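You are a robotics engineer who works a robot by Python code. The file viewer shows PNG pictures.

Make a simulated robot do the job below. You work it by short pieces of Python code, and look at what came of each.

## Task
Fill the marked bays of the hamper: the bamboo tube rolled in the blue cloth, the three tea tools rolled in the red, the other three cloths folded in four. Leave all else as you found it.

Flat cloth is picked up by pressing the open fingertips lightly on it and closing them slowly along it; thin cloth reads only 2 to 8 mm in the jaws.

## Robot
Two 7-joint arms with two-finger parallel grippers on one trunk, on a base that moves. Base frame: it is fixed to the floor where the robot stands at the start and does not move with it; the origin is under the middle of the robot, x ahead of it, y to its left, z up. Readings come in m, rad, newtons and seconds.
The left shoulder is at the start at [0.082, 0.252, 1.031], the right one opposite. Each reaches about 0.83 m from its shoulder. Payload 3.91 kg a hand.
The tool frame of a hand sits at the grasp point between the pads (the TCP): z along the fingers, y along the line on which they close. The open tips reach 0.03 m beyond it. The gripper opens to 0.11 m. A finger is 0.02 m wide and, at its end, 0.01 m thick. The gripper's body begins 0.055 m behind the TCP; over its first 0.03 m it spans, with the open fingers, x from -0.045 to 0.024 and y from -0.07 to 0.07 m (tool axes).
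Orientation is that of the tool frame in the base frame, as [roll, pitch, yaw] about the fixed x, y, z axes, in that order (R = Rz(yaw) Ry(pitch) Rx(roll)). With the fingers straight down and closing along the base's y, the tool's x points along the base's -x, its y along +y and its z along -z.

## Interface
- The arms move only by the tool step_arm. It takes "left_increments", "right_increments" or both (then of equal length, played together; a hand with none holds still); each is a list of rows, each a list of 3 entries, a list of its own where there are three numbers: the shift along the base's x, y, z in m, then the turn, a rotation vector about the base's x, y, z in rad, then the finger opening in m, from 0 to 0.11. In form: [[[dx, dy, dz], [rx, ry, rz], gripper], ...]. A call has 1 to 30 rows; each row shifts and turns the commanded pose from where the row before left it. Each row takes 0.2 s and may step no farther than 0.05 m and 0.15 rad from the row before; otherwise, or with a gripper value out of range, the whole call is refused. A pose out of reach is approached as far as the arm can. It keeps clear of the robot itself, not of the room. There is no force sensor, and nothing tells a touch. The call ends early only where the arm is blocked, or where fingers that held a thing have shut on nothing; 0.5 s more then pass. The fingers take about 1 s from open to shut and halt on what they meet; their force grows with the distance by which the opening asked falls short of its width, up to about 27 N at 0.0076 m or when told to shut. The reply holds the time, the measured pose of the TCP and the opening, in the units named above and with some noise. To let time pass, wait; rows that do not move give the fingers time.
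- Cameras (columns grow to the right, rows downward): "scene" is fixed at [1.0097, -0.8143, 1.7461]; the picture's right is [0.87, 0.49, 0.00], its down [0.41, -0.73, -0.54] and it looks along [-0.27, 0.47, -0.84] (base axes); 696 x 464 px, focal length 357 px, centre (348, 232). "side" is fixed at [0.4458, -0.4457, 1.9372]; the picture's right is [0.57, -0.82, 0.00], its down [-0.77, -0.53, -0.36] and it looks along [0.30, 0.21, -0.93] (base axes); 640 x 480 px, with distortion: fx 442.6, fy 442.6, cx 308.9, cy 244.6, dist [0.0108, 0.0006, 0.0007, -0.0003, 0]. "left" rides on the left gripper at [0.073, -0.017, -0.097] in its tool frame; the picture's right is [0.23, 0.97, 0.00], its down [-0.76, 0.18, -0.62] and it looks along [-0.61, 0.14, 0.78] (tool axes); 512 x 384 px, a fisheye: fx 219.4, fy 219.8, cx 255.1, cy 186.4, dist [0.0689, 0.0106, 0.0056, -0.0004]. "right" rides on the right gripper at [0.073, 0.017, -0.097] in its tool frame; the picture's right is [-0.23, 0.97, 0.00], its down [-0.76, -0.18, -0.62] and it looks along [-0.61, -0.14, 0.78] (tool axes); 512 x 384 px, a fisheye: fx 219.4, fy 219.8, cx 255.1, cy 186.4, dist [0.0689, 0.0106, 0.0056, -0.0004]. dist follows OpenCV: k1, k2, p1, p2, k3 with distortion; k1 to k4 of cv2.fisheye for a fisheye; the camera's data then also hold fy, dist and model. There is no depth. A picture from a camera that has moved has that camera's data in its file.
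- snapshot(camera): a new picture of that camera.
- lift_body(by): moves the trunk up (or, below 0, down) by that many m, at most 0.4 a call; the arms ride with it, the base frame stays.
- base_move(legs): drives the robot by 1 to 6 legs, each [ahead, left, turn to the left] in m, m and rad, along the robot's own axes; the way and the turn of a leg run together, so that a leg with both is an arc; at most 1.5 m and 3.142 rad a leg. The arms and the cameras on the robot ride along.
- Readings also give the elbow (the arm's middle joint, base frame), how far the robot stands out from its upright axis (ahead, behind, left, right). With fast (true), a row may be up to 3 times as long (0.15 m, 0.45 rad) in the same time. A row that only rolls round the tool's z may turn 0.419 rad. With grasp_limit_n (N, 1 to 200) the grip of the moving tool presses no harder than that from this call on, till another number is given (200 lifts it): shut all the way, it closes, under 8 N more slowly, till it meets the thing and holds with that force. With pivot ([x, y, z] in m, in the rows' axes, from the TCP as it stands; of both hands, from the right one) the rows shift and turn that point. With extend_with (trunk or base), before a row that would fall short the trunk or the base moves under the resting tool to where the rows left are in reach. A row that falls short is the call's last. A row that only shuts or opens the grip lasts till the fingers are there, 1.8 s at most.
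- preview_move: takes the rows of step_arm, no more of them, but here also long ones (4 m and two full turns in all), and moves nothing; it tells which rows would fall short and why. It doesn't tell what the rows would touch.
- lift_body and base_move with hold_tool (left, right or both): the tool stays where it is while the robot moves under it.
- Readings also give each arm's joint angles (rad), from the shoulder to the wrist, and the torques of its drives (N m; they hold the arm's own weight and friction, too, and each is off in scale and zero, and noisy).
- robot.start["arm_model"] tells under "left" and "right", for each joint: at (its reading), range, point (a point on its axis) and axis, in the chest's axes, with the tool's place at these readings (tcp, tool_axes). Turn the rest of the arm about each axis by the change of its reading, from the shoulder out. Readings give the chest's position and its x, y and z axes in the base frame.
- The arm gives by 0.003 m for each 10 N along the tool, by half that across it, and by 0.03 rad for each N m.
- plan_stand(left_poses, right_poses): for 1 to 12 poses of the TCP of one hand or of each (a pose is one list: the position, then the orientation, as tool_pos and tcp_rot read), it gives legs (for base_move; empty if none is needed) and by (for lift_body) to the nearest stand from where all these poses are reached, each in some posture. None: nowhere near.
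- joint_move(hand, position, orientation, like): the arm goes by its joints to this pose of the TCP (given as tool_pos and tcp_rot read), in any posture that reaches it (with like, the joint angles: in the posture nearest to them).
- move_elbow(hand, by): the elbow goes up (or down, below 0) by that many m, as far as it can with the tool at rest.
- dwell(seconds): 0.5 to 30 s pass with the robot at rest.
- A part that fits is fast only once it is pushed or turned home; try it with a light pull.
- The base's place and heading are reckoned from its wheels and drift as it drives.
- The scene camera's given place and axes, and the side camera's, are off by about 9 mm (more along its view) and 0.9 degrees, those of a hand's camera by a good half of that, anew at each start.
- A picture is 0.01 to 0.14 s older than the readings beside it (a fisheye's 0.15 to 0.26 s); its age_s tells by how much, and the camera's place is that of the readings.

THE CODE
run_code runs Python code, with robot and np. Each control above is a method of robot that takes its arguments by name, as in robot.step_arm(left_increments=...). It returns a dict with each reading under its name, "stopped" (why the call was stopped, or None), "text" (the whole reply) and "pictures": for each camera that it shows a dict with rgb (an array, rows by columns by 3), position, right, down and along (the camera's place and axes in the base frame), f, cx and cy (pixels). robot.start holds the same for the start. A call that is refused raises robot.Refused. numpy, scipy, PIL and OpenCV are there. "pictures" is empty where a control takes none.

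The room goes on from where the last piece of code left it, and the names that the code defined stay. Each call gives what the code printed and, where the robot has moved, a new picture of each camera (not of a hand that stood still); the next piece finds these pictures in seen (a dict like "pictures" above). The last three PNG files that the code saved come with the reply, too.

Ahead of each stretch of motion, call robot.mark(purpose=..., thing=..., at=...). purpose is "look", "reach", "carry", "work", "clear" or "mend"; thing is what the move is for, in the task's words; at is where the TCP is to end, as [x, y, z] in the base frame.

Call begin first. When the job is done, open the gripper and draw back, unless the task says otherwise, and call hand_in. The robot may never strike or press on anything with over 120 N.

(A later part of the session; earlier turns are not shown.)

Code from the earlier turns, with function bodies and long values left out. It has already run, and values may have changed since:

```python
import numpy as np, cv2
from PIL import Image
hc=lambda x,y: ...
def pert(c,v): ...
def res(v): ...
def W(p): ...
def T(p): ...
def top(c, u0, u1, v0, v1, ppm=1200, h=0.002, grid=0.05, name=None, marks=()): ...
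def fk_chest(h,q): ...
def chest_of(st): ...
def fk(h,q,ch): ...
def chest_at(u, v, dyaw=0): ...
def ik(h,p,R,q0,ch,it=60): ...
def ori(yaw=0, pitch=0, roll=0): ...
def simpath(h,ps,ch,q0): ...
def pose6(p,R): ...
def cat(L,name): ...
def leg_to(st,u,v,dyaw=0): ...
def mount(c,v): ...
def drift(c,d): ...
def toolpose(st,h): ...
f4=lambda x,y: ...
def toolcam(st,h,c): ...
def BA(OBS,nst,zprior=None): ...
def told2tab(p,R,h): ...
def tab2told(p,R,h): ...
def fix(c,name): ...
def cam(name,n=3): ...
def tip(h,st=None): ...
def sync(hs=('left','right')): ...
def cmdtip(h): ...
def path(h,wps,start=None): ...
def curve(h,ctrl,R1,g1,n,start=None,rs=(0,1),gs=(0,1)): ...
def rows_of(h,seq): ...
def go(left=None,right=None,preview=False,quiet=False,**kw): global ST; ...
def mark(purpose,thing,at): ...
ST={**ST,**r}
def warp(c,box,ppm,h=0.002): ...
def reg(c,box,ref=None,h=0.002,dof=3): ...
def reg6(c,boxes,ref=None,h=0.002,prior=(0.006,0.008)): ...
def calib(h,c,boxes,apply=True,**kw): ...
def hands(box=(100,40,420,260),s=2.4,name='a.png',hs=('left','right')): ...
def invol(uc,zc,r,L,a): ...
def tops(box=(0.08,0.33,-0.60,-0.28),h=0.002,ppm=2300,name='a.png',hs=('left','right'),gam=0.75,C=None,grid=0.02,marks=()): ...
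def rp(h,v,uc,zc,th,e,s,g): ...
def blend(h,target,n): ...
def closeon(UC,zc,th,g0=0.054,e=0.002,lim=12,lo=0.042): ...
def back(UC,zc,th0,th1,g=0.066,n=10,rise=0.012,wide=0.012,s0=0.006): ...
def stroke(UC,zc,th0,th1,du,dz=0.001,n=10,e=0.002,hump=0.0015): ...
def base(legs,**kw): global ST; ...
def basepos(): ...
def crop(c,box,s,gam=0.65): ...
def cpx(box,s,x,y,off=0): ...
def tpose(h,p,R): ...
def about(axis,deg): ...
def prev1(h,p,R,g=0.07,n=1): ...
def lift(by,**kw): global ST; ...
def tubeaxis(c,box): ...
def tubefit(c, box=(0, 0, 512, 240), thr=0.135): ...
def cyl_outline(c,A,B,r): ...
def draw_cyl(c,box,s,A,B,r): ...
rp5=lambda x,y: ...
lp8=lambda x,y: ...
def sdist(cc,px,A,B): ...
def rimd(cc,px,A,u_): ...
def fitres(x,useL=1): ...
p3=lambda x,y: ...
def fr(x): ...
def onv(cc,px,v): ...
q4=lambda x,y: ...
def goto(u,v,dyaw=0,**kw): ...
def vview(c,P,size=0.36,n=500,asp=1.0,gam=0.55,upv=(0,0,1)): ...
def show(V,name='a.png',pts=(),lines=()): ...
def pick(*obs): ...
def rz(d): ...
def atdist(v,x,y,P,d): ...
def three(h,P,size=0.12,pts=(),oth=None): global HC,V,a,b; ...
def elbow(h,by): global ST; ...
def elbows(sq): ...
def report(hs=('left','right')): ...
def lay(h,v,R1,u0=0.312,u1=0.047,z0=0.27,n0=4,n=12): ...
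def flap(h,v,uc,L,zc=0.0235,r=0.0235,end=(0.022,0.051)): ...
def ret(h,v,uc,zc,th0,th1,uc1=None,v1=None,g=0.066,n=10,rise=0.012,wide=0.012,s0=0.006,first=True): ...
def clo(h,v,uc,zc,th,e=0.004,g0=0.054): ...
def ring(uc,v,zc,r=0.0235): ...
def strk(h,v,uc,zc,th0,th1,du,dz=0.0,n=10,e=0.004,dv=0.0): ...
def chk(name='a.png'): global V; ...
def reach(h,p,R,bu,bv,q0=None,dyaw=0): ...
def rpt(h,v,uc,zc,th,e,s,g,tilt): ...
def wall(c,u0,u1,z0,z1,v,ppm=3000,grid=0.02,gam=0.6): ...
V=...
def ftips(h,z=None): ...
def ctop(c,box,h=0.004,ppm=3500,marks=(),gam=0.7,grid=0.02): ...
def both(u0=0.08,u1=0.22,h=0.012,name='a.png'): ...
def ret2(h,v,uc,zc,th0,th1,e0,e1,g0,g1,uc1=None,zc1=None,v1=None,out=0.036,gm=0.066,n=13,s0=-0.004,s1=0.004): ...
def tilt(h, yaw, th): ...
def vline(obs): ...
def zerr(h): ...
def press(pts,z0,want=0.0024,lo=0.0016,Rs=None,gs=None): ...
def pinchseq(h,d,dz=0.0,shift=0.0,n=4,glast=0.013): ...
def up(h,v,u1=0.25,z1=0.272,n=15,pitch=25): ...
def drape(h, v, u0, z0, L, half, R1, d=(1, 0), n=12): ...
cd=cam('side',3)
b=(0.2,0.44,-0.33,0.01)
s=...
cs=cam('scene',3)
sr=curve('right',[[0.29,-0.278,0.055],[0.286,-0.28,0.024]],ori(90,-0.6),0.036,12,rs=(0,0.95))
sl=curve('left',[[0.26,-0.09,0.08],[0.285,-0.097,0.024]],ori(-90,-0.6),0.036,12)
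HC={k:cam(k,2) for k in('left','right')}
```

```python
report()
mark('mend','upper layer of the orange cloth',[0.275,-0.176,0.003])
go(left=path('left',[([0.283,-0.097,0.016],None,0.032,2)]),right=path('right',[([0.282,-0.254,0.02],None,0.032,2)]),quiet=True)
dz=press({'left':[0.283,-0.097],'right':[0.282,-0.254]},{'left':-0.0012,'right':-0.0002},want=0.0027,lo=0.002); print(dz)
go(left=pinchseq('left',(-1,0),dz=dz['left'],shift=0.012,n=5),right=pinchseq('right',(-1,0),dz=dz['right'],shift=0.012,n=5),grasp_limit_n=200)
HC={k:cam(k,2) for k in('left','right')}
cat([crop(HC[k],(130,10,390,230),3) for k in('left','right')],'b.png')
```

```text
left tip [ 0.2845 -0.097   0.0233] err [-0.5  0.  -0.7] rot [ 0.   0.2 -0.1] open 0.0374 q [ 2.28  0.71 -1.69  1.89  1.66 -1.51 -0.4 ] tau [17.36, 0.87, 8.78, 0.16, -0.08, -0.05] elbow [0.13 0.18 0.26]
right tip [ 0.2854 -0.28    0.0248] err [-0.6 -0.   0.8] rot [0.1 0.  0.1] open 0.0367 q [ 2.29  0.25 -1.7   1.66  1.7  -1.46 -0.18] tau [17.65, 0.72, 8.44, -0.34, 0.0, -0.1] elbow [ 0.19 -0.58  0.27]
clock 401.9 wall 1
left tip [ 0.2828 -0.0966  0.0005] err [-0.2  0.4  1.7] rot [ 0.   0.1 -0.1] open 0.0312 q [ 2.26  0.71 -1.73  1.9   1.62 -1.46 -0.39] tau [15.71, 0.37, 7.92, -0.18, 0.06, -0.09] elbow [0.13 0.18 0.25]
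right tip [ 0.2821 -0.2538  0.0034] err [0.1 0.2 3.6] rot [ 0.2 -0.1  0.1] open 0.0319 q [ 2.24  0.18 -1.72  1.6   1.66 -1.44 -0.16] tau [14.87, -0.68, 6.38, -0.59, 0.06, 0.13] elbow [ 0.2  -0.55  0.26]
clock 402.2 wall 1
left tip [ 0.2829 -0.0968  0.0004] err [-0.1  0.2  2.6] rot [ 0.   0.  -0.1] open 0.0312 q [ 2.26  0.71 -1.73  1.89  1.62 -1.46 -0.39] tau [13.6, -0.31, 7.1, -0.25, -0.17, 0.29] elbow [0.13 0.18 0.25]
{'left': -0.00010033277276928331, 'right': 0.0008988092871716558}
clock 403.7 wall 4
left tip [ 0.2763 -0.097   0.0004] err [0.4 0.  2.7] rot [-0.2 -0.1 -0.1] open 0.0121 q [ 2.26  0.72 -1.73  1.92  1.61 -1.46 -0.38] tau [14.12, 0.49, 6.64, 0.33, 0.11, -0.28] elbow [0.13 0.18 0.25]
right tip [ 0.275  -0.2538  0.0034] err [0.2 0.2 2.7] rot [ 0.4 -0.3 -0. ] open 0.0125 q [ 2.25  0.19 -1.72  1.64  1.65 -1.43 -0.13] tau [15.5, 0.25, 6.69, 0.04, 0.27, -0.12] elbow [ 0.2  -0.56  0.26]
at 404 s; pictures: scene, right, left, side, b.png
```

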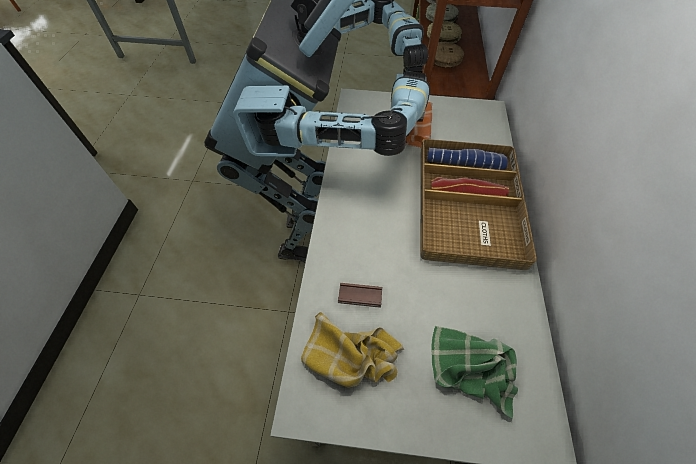

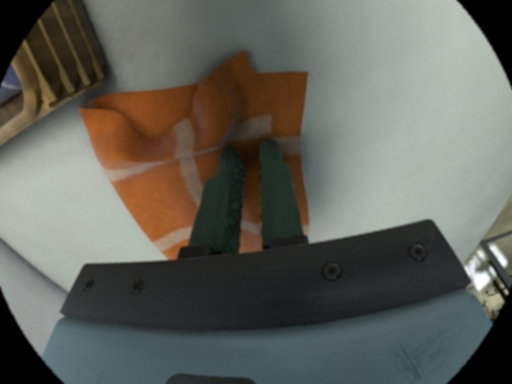

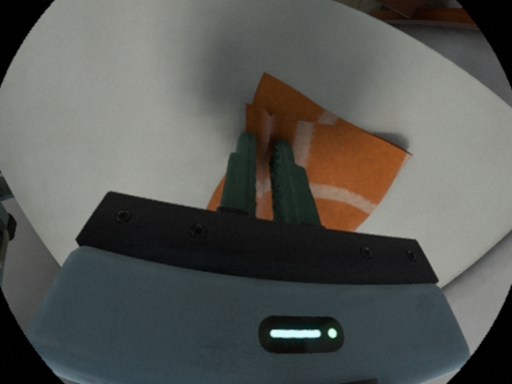

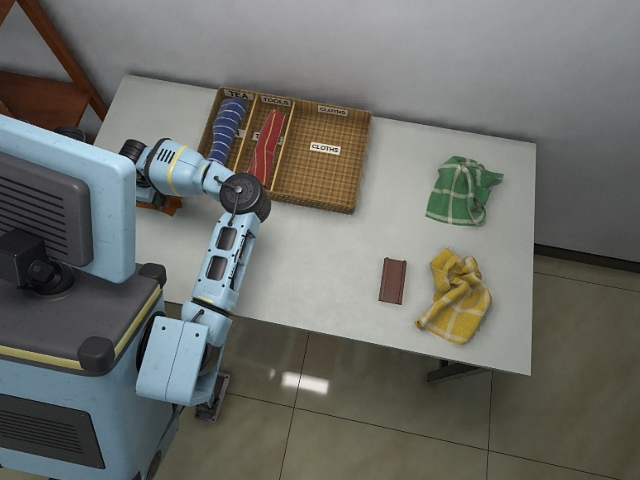

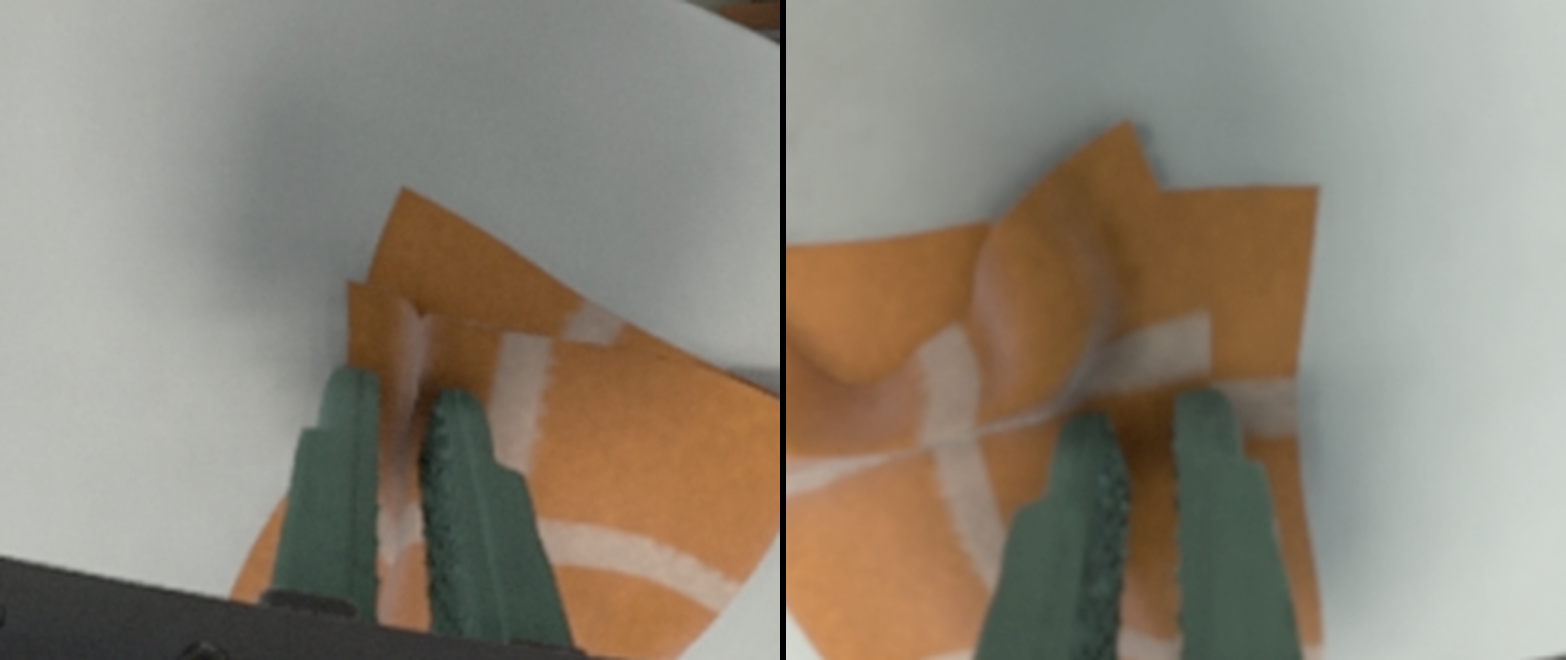

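```python
go(left=path('left',[(cmdtip('left')[0]+[0,0,0.0012],None,0.0,1)]),
   right=path('right',[([0.274,-0.253,0.008],ori(90,0.1),0.013,1),([0.271,-0.251,0.009],None,0.036,1),([0.271,-0.251,0.0003],None,0.036,2)]),grasp_limit_n=200)
go(right=pinchseq('right',(-1,0),dz=float(np.clip(zerr('right')-0.003,-0.001,0.002)),shift=0.006,n=5),grasp_limit_n=200)
HC={k:cam(k,2) for k in('left','right')}
cat([crop(HC[k],(130,10,390,230),3) for k in('left','right')],'b.png')
```

```text
clock 404.7 wall 3
left tip [ 0.2758 -0.0973  0.0009] err [-0.  -0.3  2. ] rot [ 0.3 -0.2 -0.1] open 0.0033 q [ 2.26  0.71 -1.73  1.93  1.61 -1.46 -0.37] tau [15.06, 0.4, 7.62, -0.14, -0.04, 0.01] elbow [0.13 0.18 0.25]
right tip [ 0.2703 -0.2508  0.0032] err [-0.7  0.2  2.9] rot [-0.  -0.1 -0. ] open 0.0356 q [ 2.25  0.18 -1.72  1.65  1.64 -1.44 -0.1 ] tau [15.04, -0.46, 6.92, -0.64, -0.17, 0.09] elbow [ 0.2  -0.55  0.26]
clock 406.9 wall 6
right tip [ 0.2676 -0.2504  0.0032] err [0.4 0.6 3. ] rot [ 0.4 -0.3 -0. ] open 0.0121 q [ 2.25  0.18 -1.71  1.67  1.64 -1.43 -0.09] tau [15.37, -0.33, 6.84, 0.1, 0.23, -0.11] elbow [ 0.2  -0.55  0.26]
at 407 s; pictures: scene, right, left, side, b.png
```

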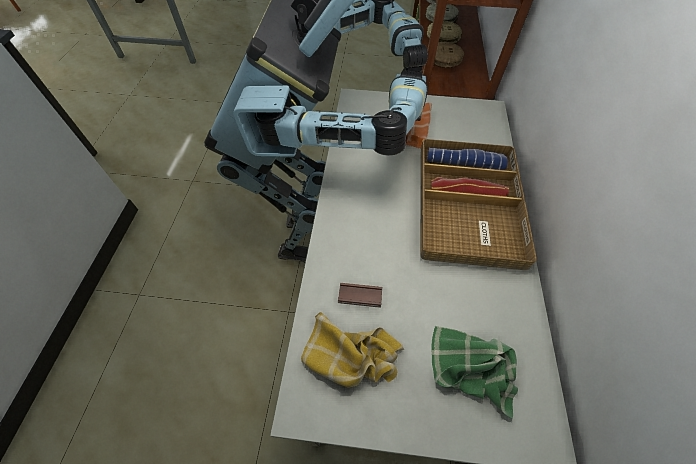

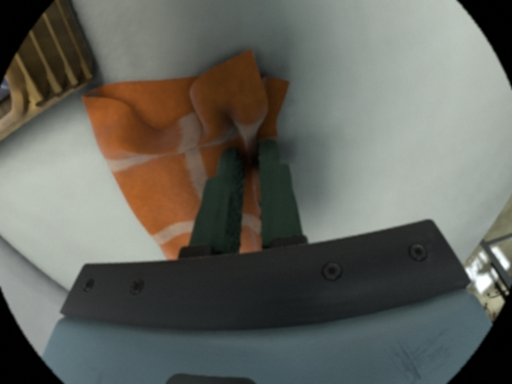

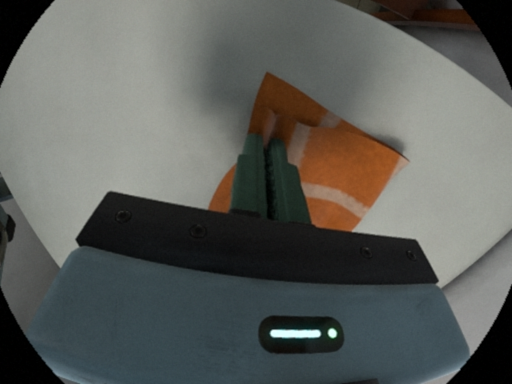

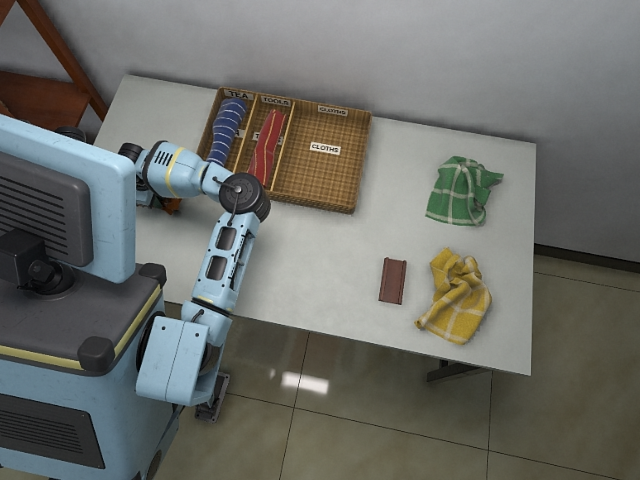

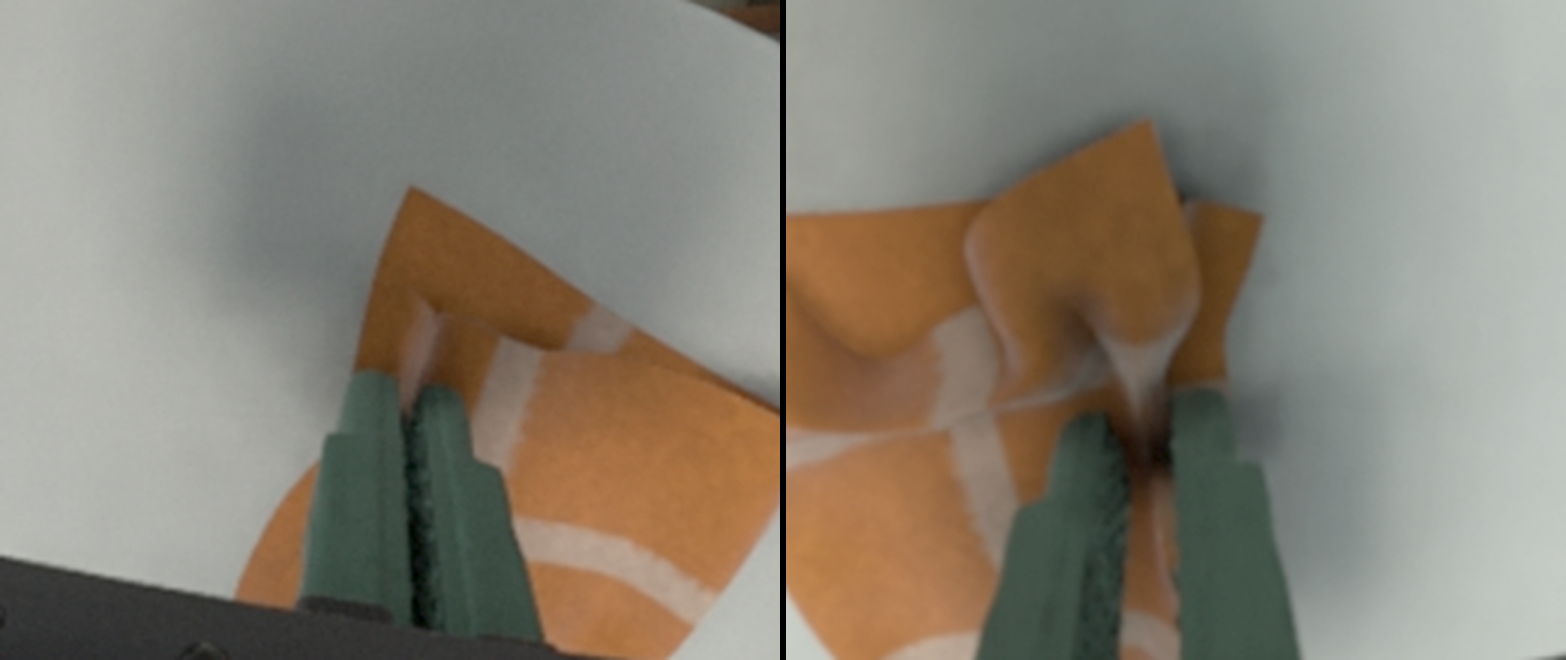

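```python
go(right=path('right',[(cmdtip('right')[0]+[0,0,0.002],None,0.0,1)]),grasp_limit_n=200)
print(ST['left_opening'],ST['right_opening'])
assert all(0.0012<ST[h+'_opening']<0.009 for h in('left','right'))
go(left=curve('left',[[0.279,-0.096,0.02],[0.30,-0.093,0.05]],ori(-90),0.0,4),right=curve('right',[[0.27,-0.2505,0.02],[0.292,-0.25,0.05]],ori(90),0.0,4),grasp_limit_n=200)
HC={k:cam(k,2) for k in('left','right')}; cs=cam('scene',3)
cat([crop(HC[k],(110,10,410,240),2.6) for k in('left','right')],'b.png')
b=(0.2,0.44,-0.34,0.0)
cat([ctop(HC['left'],b,0.001,2200,marks=ftips('left')),ctop(HC['right'],b,0.001,2200,marks=ftips('right'))],'a.png')
```

```text
clock 407.7 wall 2
right tip [ 0.2662 -0.2504  0.0033] err [-0.9  0.6  1.1] rot [ 0.1 -0.1  0.1] open 0.0035 q [ 2.26  0.18 -1.73  1.67  1.65 -1.42 -0.1 ] tau [16.18, 0.99, 7.31, -0.76, -0.03, -0.07] elbow [ 0.2  -0.55  0.26]
0.0033 0.0035
clock 408.9 wall 4
left tip [ 0.2992 -0.0929  0.0495] err [-0.8  0.1 -0.5] rot [ 0.3  0.1 -0.1] open 0.002 q [ 2.34  0.7  -1.69  1.83  1.7  -1.54 -0.44] tau [17.59, 0.47, 9.05, -0.97, -0.21, -0.49] elbow [0.13 0.17 0.28]
right tip [ 0.2919 -0.2494  0.0508] err [-0.1  0.6  0.8] rot [ 0.1 -0.2 -0.1] open 0.0035 q [ 2.32  0.16 -1.66  1.56  1.72 -1.5  -0.19] tau [18.05, 0.94, 7.83, -0.85, -0.05, -0.38] elbow [ 0.2  -0.55  0.28]
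at 409 s; pictures: scene, right, left, side, b.png, a.png
```

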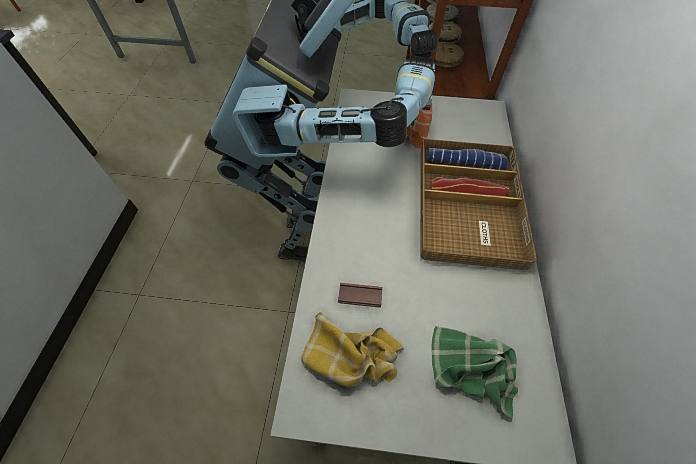

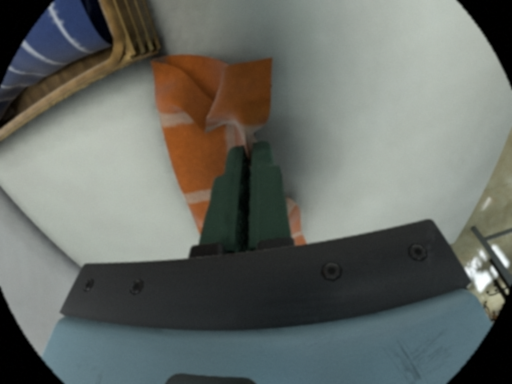

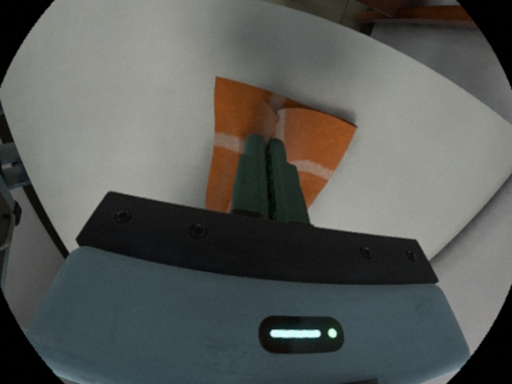

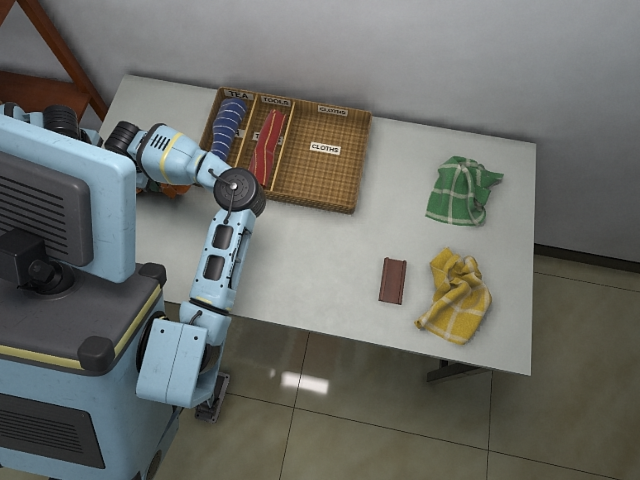

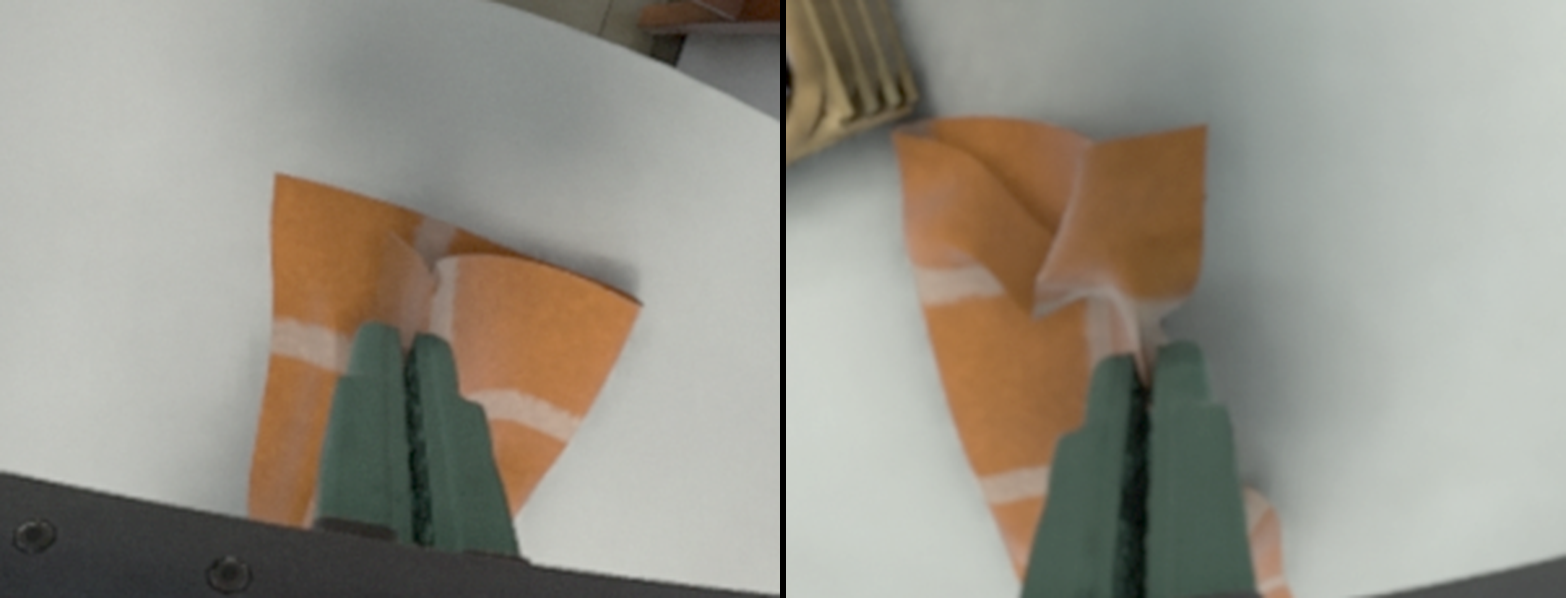

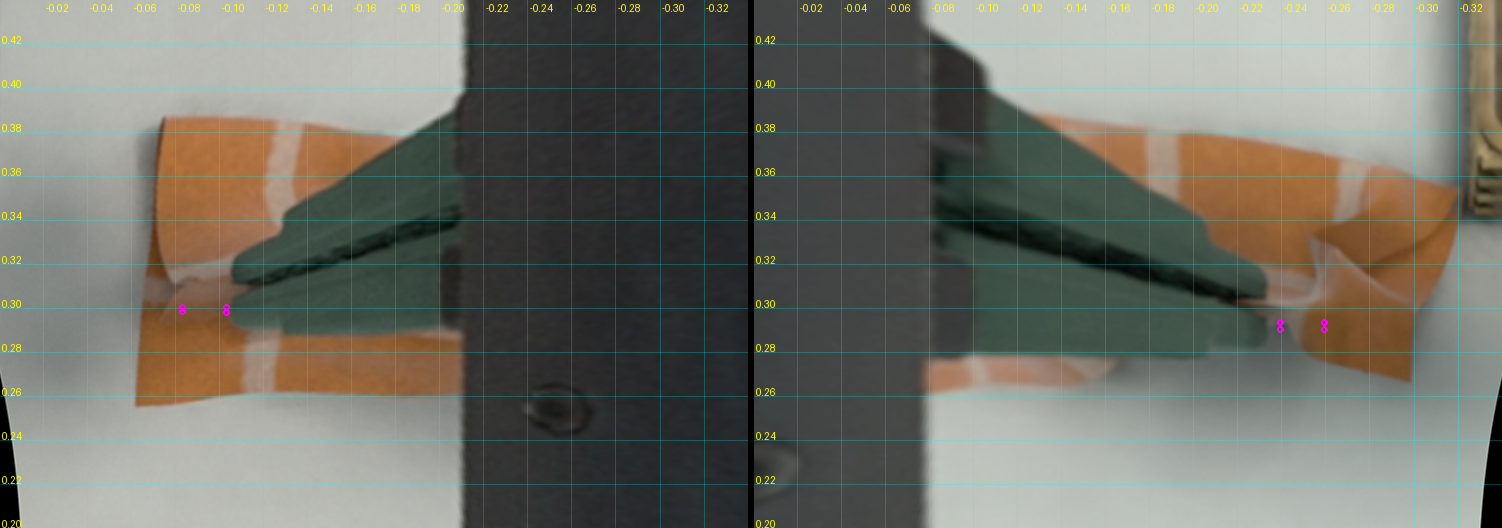

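```python
mark('mend','orange cloth, hang it open by one corner',[0.25,-0.18,0.39])
go(right=path('right',[(cmdtip('right')[0]+[0,-0.002,0.004],None,0.03,1)]),grasp_limit_n=200)
sl=curve('left',[[0.30,-0.10,0.15],[0.27,-0.16,0.30],[0.25,-0.18,0.39]],ori(-90,0,-50),0.0,18,rs=(0.1,1))
sr=curve('right',[[0.28,-0.27,0.12],[0.23,-0.38,0.17],[0.22,-0.36,0.17]],ori(90,0,70),0.06,14,rs=(0.15,1))
elbows({'left':sl,'right':sr}); r=go(left=sl,right=sr,preview=True)
```

```text
clock 409.8 wall 2
right tip [ 0.2919 -0.2518  0.055 ] err [-0.1  0.2  1. ] rot [ 0.1 -0.2 -0.1] open 0.0297 q [ 2.32  0.17 -1.66  1.57  1.72 -1.51 -0.19] tau [17.85, 0.37, 8.17, -1.09, 0.01, -0.02] elbow [ 0.2  -0.55  0.28]
left lowest elbow (model) [0.13 0.17 0.28] end elbow [0.1  0.19 0.35] end q [ 2.56  0.75 -1.18  1.63  2.35 -1.39 -0.41] ik err 0.000
right lowest elbow (model) [ 0.03 -0.81  0.19] end elbow [ 0.03 -0.81  0.19] end q [ 1.79  1.12 -1.11  2.19  2.3  -0.76 -0.84] ik err 0.000
left rows 18 max step 0.026 0.054
right rows 18 max step 0.019 0.103
every row is in reach
at 410 s; pictures: scene, right, side
```

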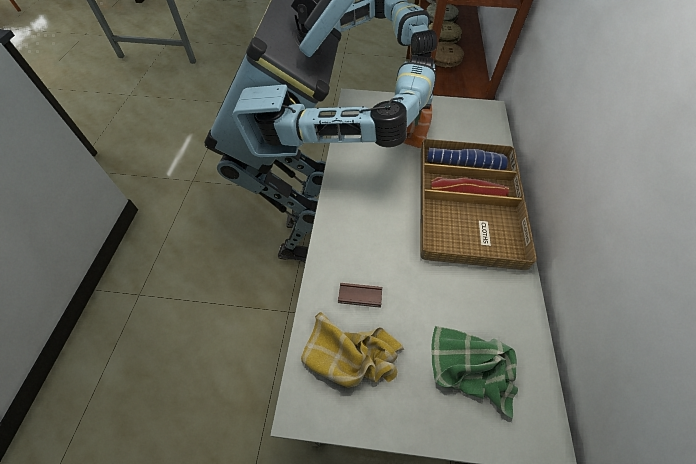

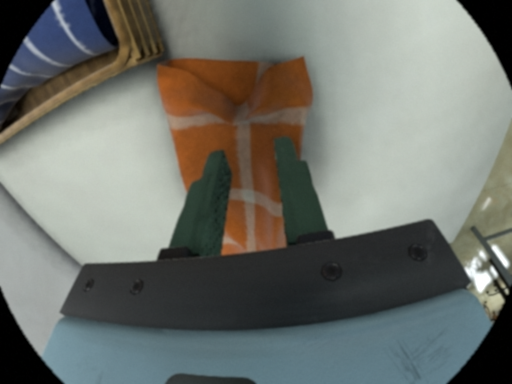

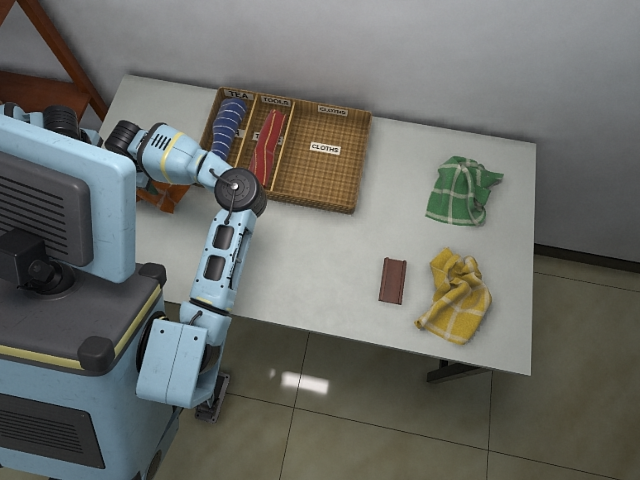

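```python
go(left=sl,right=sr,grasp_limit_n=200)
def look(P,size=0.45,hs=('right','left'),n=480,pts=()):
    global V,HC,cs,cd
    cs=cam('scene',2); cd=cam('side',2); HC={k:cam(k,2) for k in hs}
    V=[vview(HC[hs[0]],P,size,n,1.25),vview(cs,P,size,n,1.25,gam=0.6),vview(cd,P,size,n,1.25,gam=0.6,upv=(1,0,0))]
    show(V,'a.png',pts=pts)
look([0.25,-0.2,0.2])
```

```text
clock 414.0 wall 13
left tip [ 0.25   -0.1795  0.3899] err [-0.   0.5 -0.1] rot [-0.1 -0.  -0. ] open 0.002 q [ 2.55  0.75 -1.16  1.63  2.35 -1.4  -0.41] tau [15.4, -0.63, 8.08, -1.83, 0.13, 0.76] elbow [0.1  0.19 0.34]
right tip [ 0.22   -0.3605  0.1712] err [-0.  -0.5  1.2] rot [-0.1 -0.2 -0.2] open 0.0596 q [ 1.8   1.13 -1.12  2.19  2.3  -0.76 -0.83] tau [11.85, 2.19, 7.7, 0.73, 0.48, 0.58] elbow [ 0.03 -0.81  0.19]
at 416 s; pictures: scene, right, left, side, a.png
```

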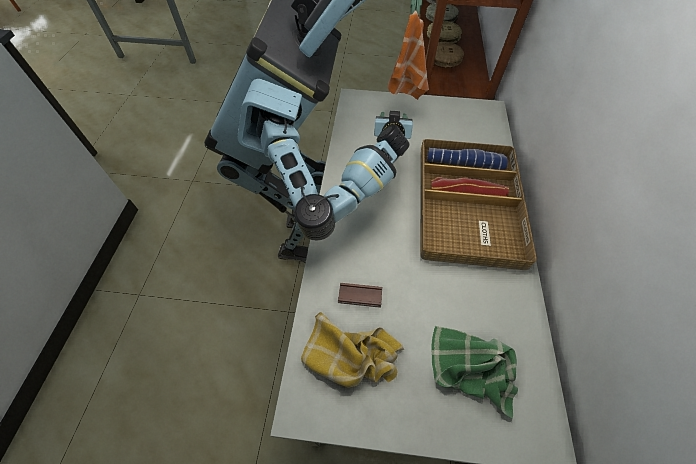

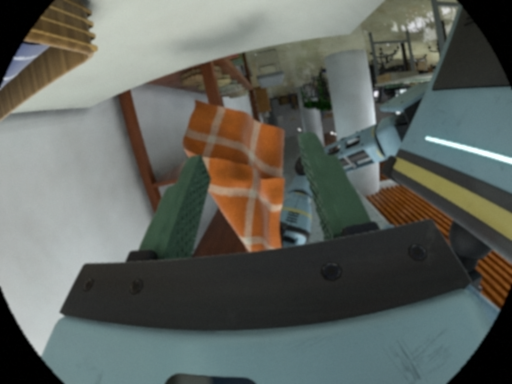

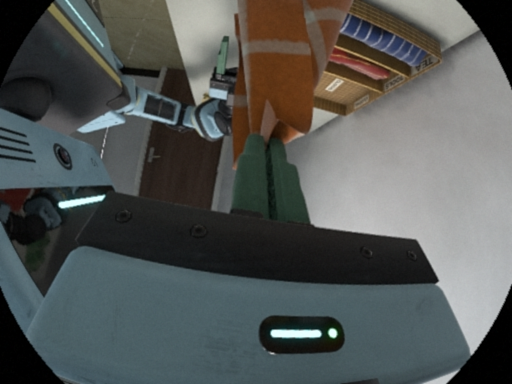

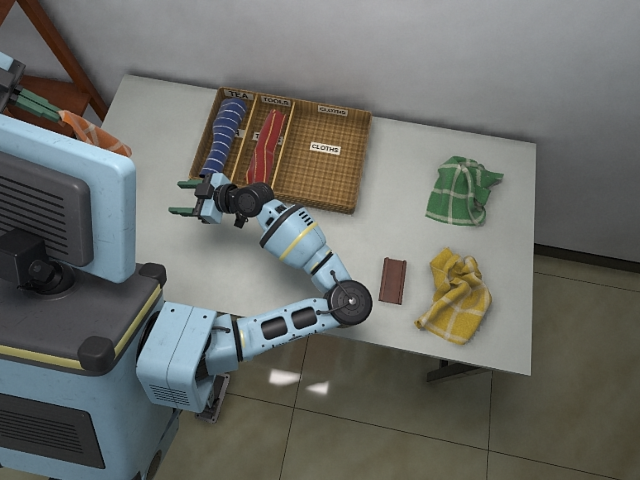

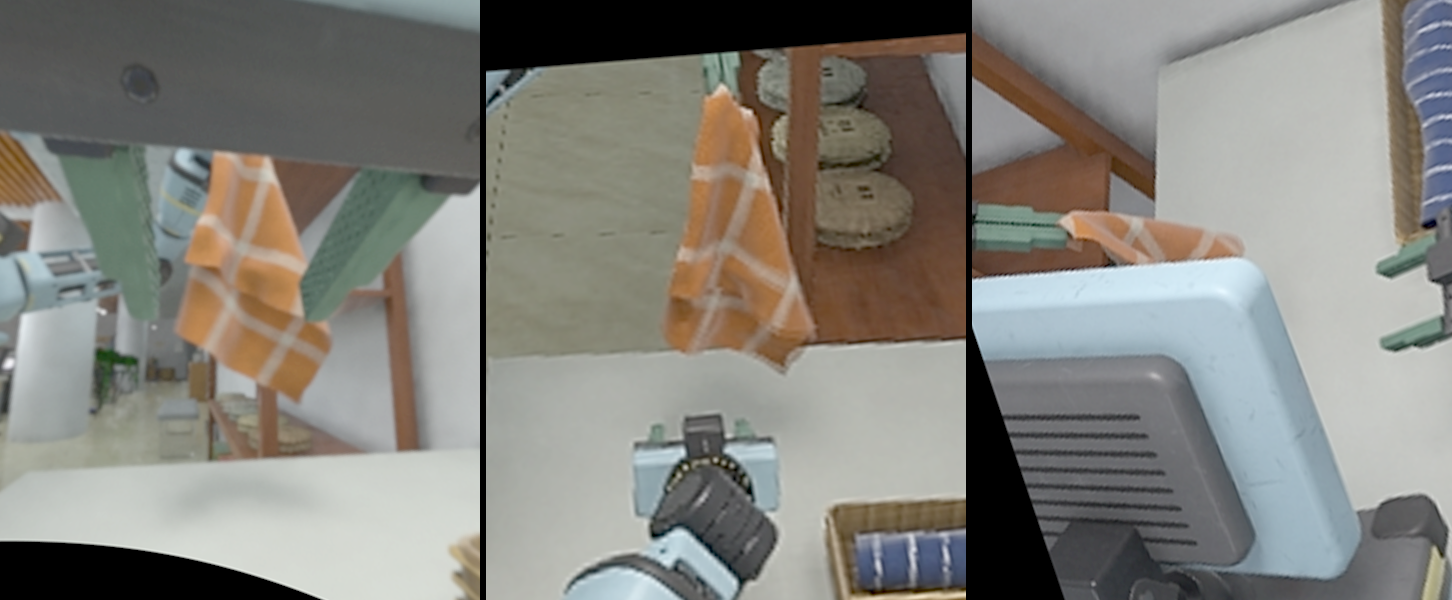

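```python
cs=cam('scene',2); cd=cam('side',2); HC={k:cam(k,3) for k in('left','right')}
P=[0.25,-0.2,0.2]
V=[vview(HC['right'],P,0.26,520,1.4),vview(cs,P,0.26,520,1.4,gam=0.7),vview(HC['left'],P,0.3,520,1.4,upv=(1,0,0),gam=0.6)]
show(V,'a.png')
```

```text
at 416 s; pictures: a.png
```

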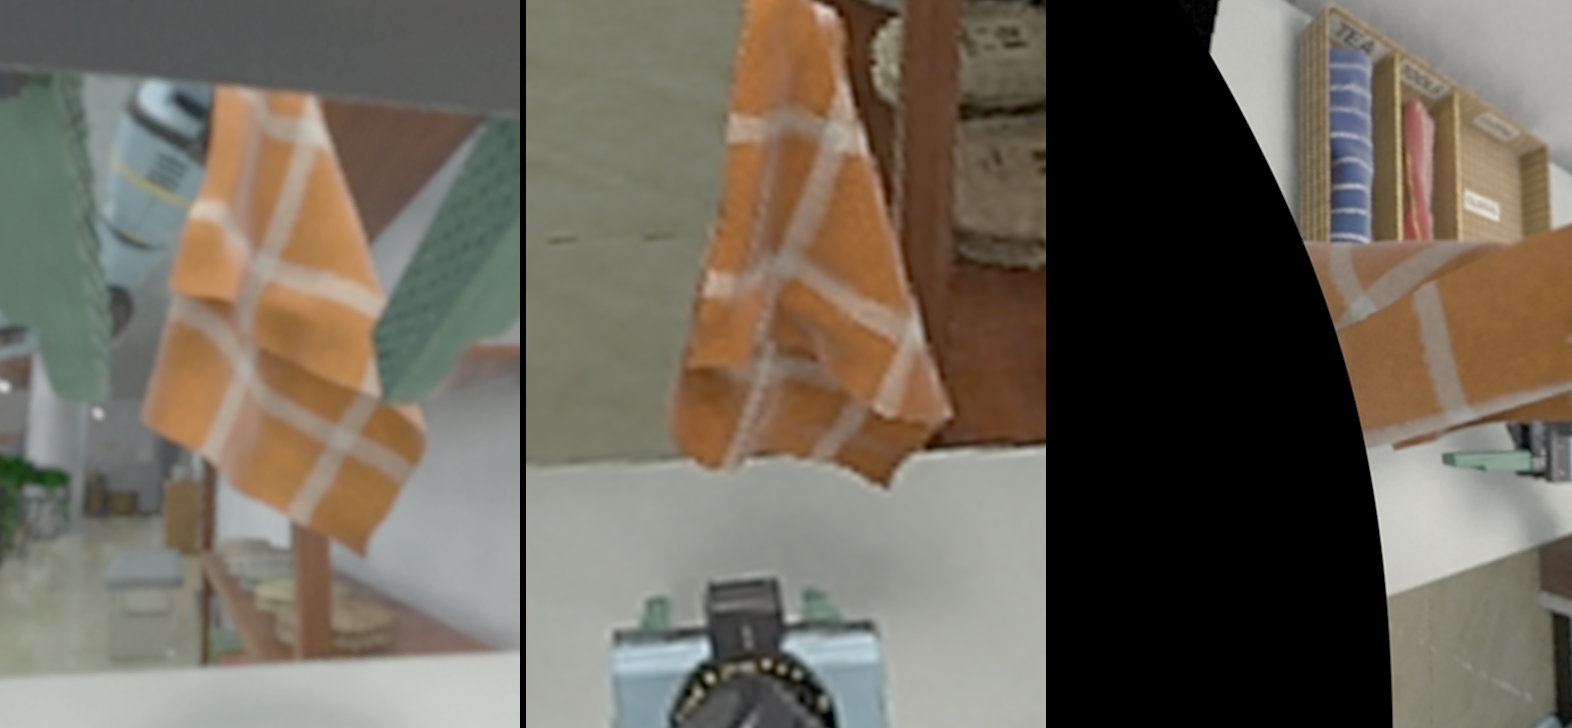

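```python
import inspect
report()
```

```text
left tip [ 0.25   -0.1795  0.3899] err [-0.   0.5 -0.1] rot [-0.1 -0.  -0. ] open 0.002 q [ 2.55  0.75 -1.16  1.63  2.35 -1.4  -0.41] tau [15.4, -0.63, 8.08, -1.83, 0.13, 0.76] elbow [0.1  0.19 0.34]
right tip [ 0.22   -0.3605  0.1712] err [-0.  -0.5  1.2] rot [-0.1 -0.2 -0.2] open 0.0596 q [ 1.8   1.13 -1.12  2.19  2.3  -0.76 -0.83] tau [11.85, 2.19, 7.7, 0.73, 0.48, 0.58] elbow [ 0.03 -0.81  0.19]
at 416 s; pictures: none, as the robot has not moved
```

```python
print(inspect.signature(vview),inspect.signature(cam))
P=[0.23,-0.2,0.25]
cs=cam('scene',2); cd=cam('side',2); HC={k:cam(k,2) for k in('left','right')}
V=[vview(HC['right'],P,0.3,500,1.3),vview(cs,P,0.3,500,1.3,gam=0.6),vview(cd,P,0.3,500,1.3,gam=0.6,upv=(1,0,0))]
show(V,'a.png')
cat([Image.fromarray(HC[k]['rgb']) for k in('left','right')]+[Image.fromarray(cs['rgb'])],'b.png')
```

```text
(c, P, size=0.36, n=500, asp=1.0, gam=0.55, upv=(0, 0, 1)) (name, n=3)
at 416 s; pictures: a.png, b.png
```

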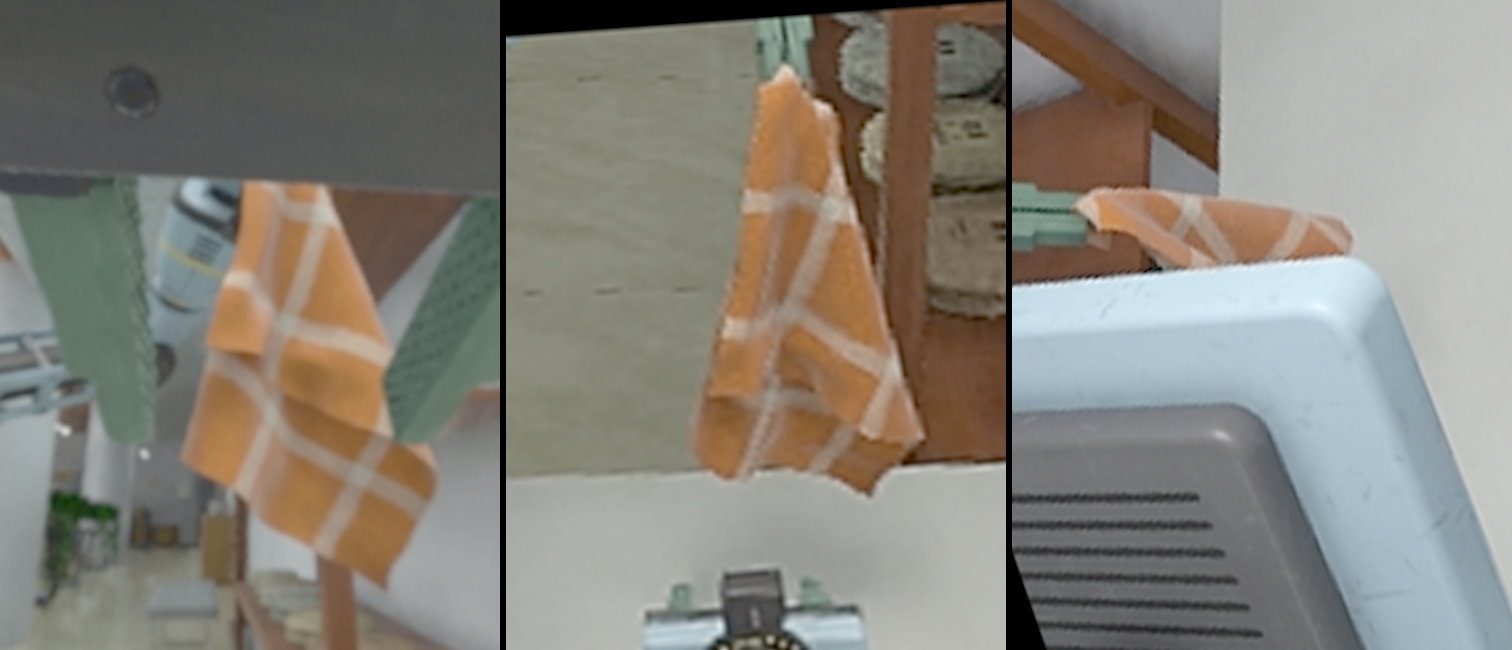

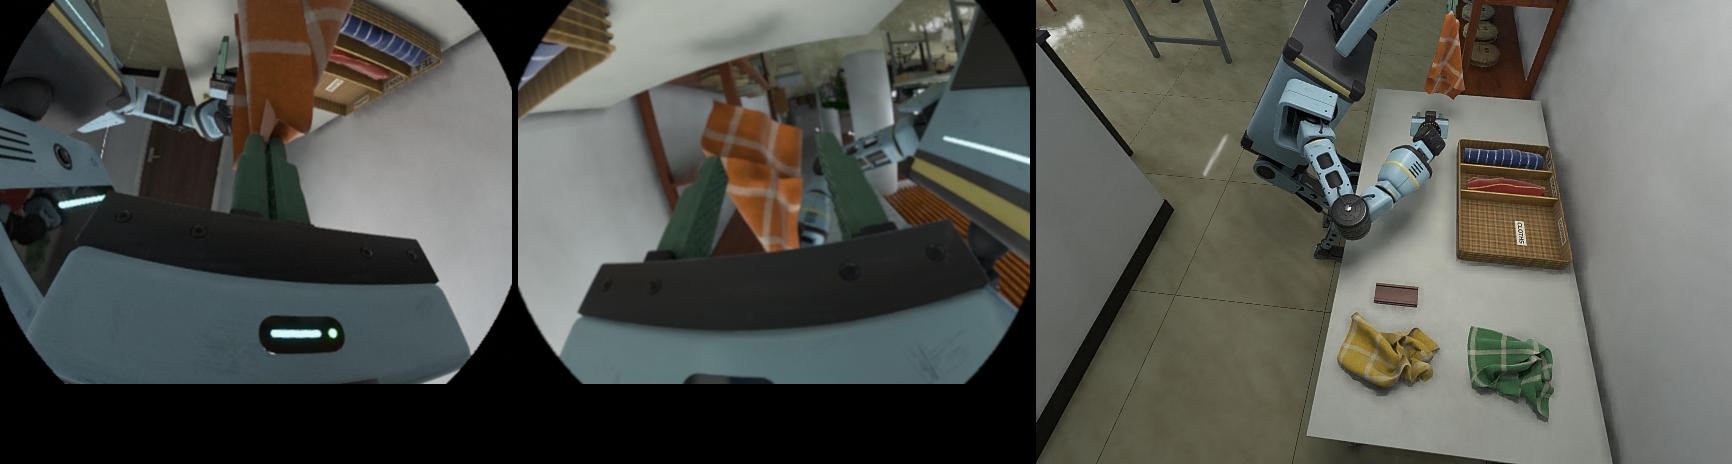

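```python
TR=pick((V[0],209,347),(V[1],707,395))
E1=pick((V[0],226,281),(V[1],724,326))
E2=pick((V[0],243,196),(V[1],743,204))
Bm=pick((V[0],387,587),(V[1],872,495))
OC=pick((V[0],183,461),(V[1],694,450))
X1=pick((V[0],286,326),(V[1],790,312))
X2=pick((V[0],388,356),(V[1],893,372))
F1=pick((V[0],263,353),(V[1],758,395))
V=[vview(HC['right'],P,0.2,500,1.3),vview(cs,P,0.2,500,1.3,gam=0.6),vview(HC['left'],P,0.3,500,1.3,gam=0.6,upv=(0,1,0))]
show(V,'a.png',pts=[TR,E1,E2,Bm,OC,X1,X2,F1])
```

```text
[ 0.2025 -0.2366  0.2243] [0.003 0.003]
[ 0.2122 -0.227   0.2659] [0.0019 0.0019]
[ 0.2239 -0.2058  0.3351] [0.0014 0.0014]
[ 0.3079 -0.178   0.1048] [0.002 0.002]
[ 0.1928 -0.2132  0.1691] [0.0012 0.0012]
[ 0.2524 -0.1915  0.2528] [0.0012 0.0012]
[ 0.3094 -0.2189  0.2268] [0.0024 0.0024]
[ 0.2317 -0.2355  0.2224] [0.0019 0.0019]
at 416 s; pictures: a.png
```

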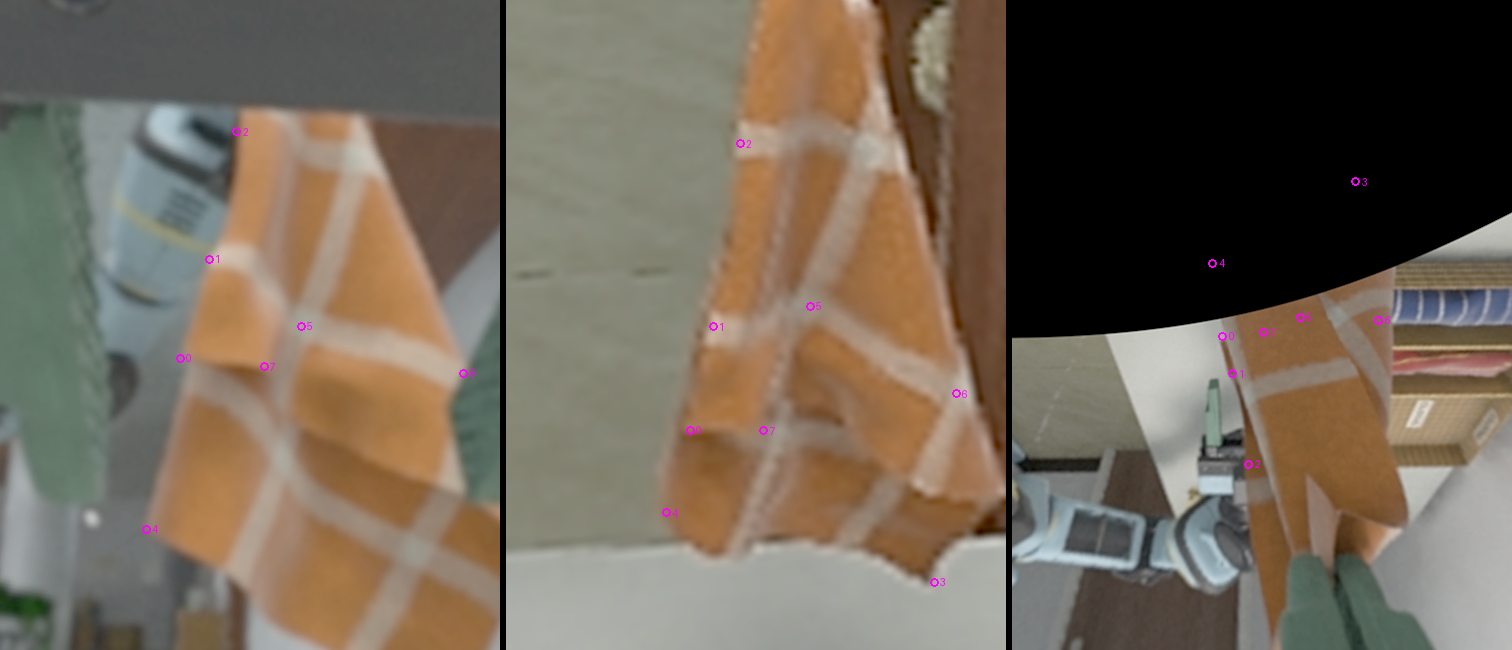

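```python
pl=tip('left')[0]
V=[vview(HC['left'],pl-[0,0,0.03],0.16,600,1.2,gam=0.6,upv=(0,1,0)),vview(cs,pl-[0,0,0.04],0.16,450,1.6,gam=0.6),vview(cd,pl-[0,0,0.04],0.16,450,1.6,gam=0.6,upv=(1,0,0))]
show(V,'a.png',pts=[pl])
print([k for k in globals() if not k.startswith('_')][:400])
```

```text
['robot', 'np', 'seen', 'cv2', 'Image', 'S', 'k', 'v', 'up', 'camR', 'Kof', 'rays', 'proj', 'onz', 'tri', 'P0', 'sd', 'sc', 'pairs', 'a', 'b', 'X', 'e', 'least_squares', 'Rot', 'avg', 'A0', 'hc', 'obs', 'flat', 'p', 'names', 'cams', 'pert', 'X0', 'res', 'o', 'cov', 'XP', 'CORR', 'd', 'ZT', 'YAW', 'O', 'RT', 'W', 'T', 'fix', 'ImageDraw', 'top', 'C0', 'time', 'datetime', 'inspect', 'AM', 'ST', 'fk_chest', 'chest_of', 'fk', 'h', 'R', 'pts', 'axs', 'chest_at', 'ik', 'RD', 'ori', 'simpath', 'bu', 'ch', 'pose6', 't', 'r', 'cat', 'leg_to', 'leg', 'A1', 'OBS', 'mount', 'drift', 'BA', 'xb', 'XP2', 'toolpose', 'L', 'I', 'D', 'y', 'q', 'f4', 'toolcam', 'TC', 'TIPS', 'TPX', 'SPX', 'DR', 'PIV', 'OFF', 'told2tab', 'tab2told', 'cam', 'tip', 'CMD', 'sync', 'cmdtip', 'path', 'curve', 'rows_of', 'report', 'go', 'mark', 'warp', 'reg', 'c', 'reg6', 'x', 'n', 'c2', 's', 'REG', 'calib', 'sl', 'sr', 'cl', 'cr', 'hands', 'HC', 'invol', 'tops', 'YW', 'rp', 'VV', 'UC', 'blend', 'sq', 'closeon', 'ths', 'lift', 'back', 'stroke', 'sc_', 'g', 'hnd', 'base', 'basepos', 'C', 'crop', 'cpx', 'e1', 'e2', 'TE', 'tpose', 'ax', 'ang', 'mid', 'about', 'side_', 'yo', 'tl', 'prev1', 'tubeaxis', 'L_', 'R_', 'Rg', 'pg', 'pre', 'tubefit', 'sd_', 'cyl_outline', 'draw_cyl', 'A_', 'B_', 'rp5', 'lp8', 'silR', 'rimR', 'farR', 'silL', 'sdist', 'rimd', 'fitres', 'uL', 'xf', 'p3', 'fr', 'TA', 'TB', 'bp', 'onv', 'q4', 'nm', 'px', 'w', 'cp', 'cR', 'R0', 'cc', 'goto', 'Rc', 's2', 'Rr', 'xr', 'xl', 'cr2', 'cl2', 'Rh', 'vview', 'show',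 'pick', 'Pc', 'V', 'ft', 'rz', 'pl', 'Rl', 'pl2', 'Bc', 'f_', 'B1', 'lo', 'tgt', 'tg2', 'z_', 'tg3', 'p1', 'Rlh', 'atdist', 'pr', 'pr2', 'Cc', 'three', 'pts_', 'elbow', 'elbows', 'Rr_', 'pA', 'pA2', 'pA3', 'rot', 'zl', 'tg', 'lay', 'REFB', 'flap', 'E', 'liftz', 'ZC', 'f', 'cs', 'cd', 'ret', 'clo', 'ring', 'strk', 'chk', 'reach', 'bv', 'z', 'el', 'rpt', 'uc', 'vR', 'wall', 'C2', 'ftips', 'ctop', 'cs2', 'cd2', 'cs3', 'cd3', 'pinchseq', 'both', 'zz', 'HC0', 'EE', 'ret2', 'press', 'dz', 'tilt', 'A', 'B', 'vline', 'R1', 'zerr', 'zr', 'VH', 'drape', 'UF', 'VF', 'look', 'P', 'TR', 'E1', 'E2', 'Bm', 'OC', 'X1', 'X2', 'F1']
at 416 s; pictures: a.png
```

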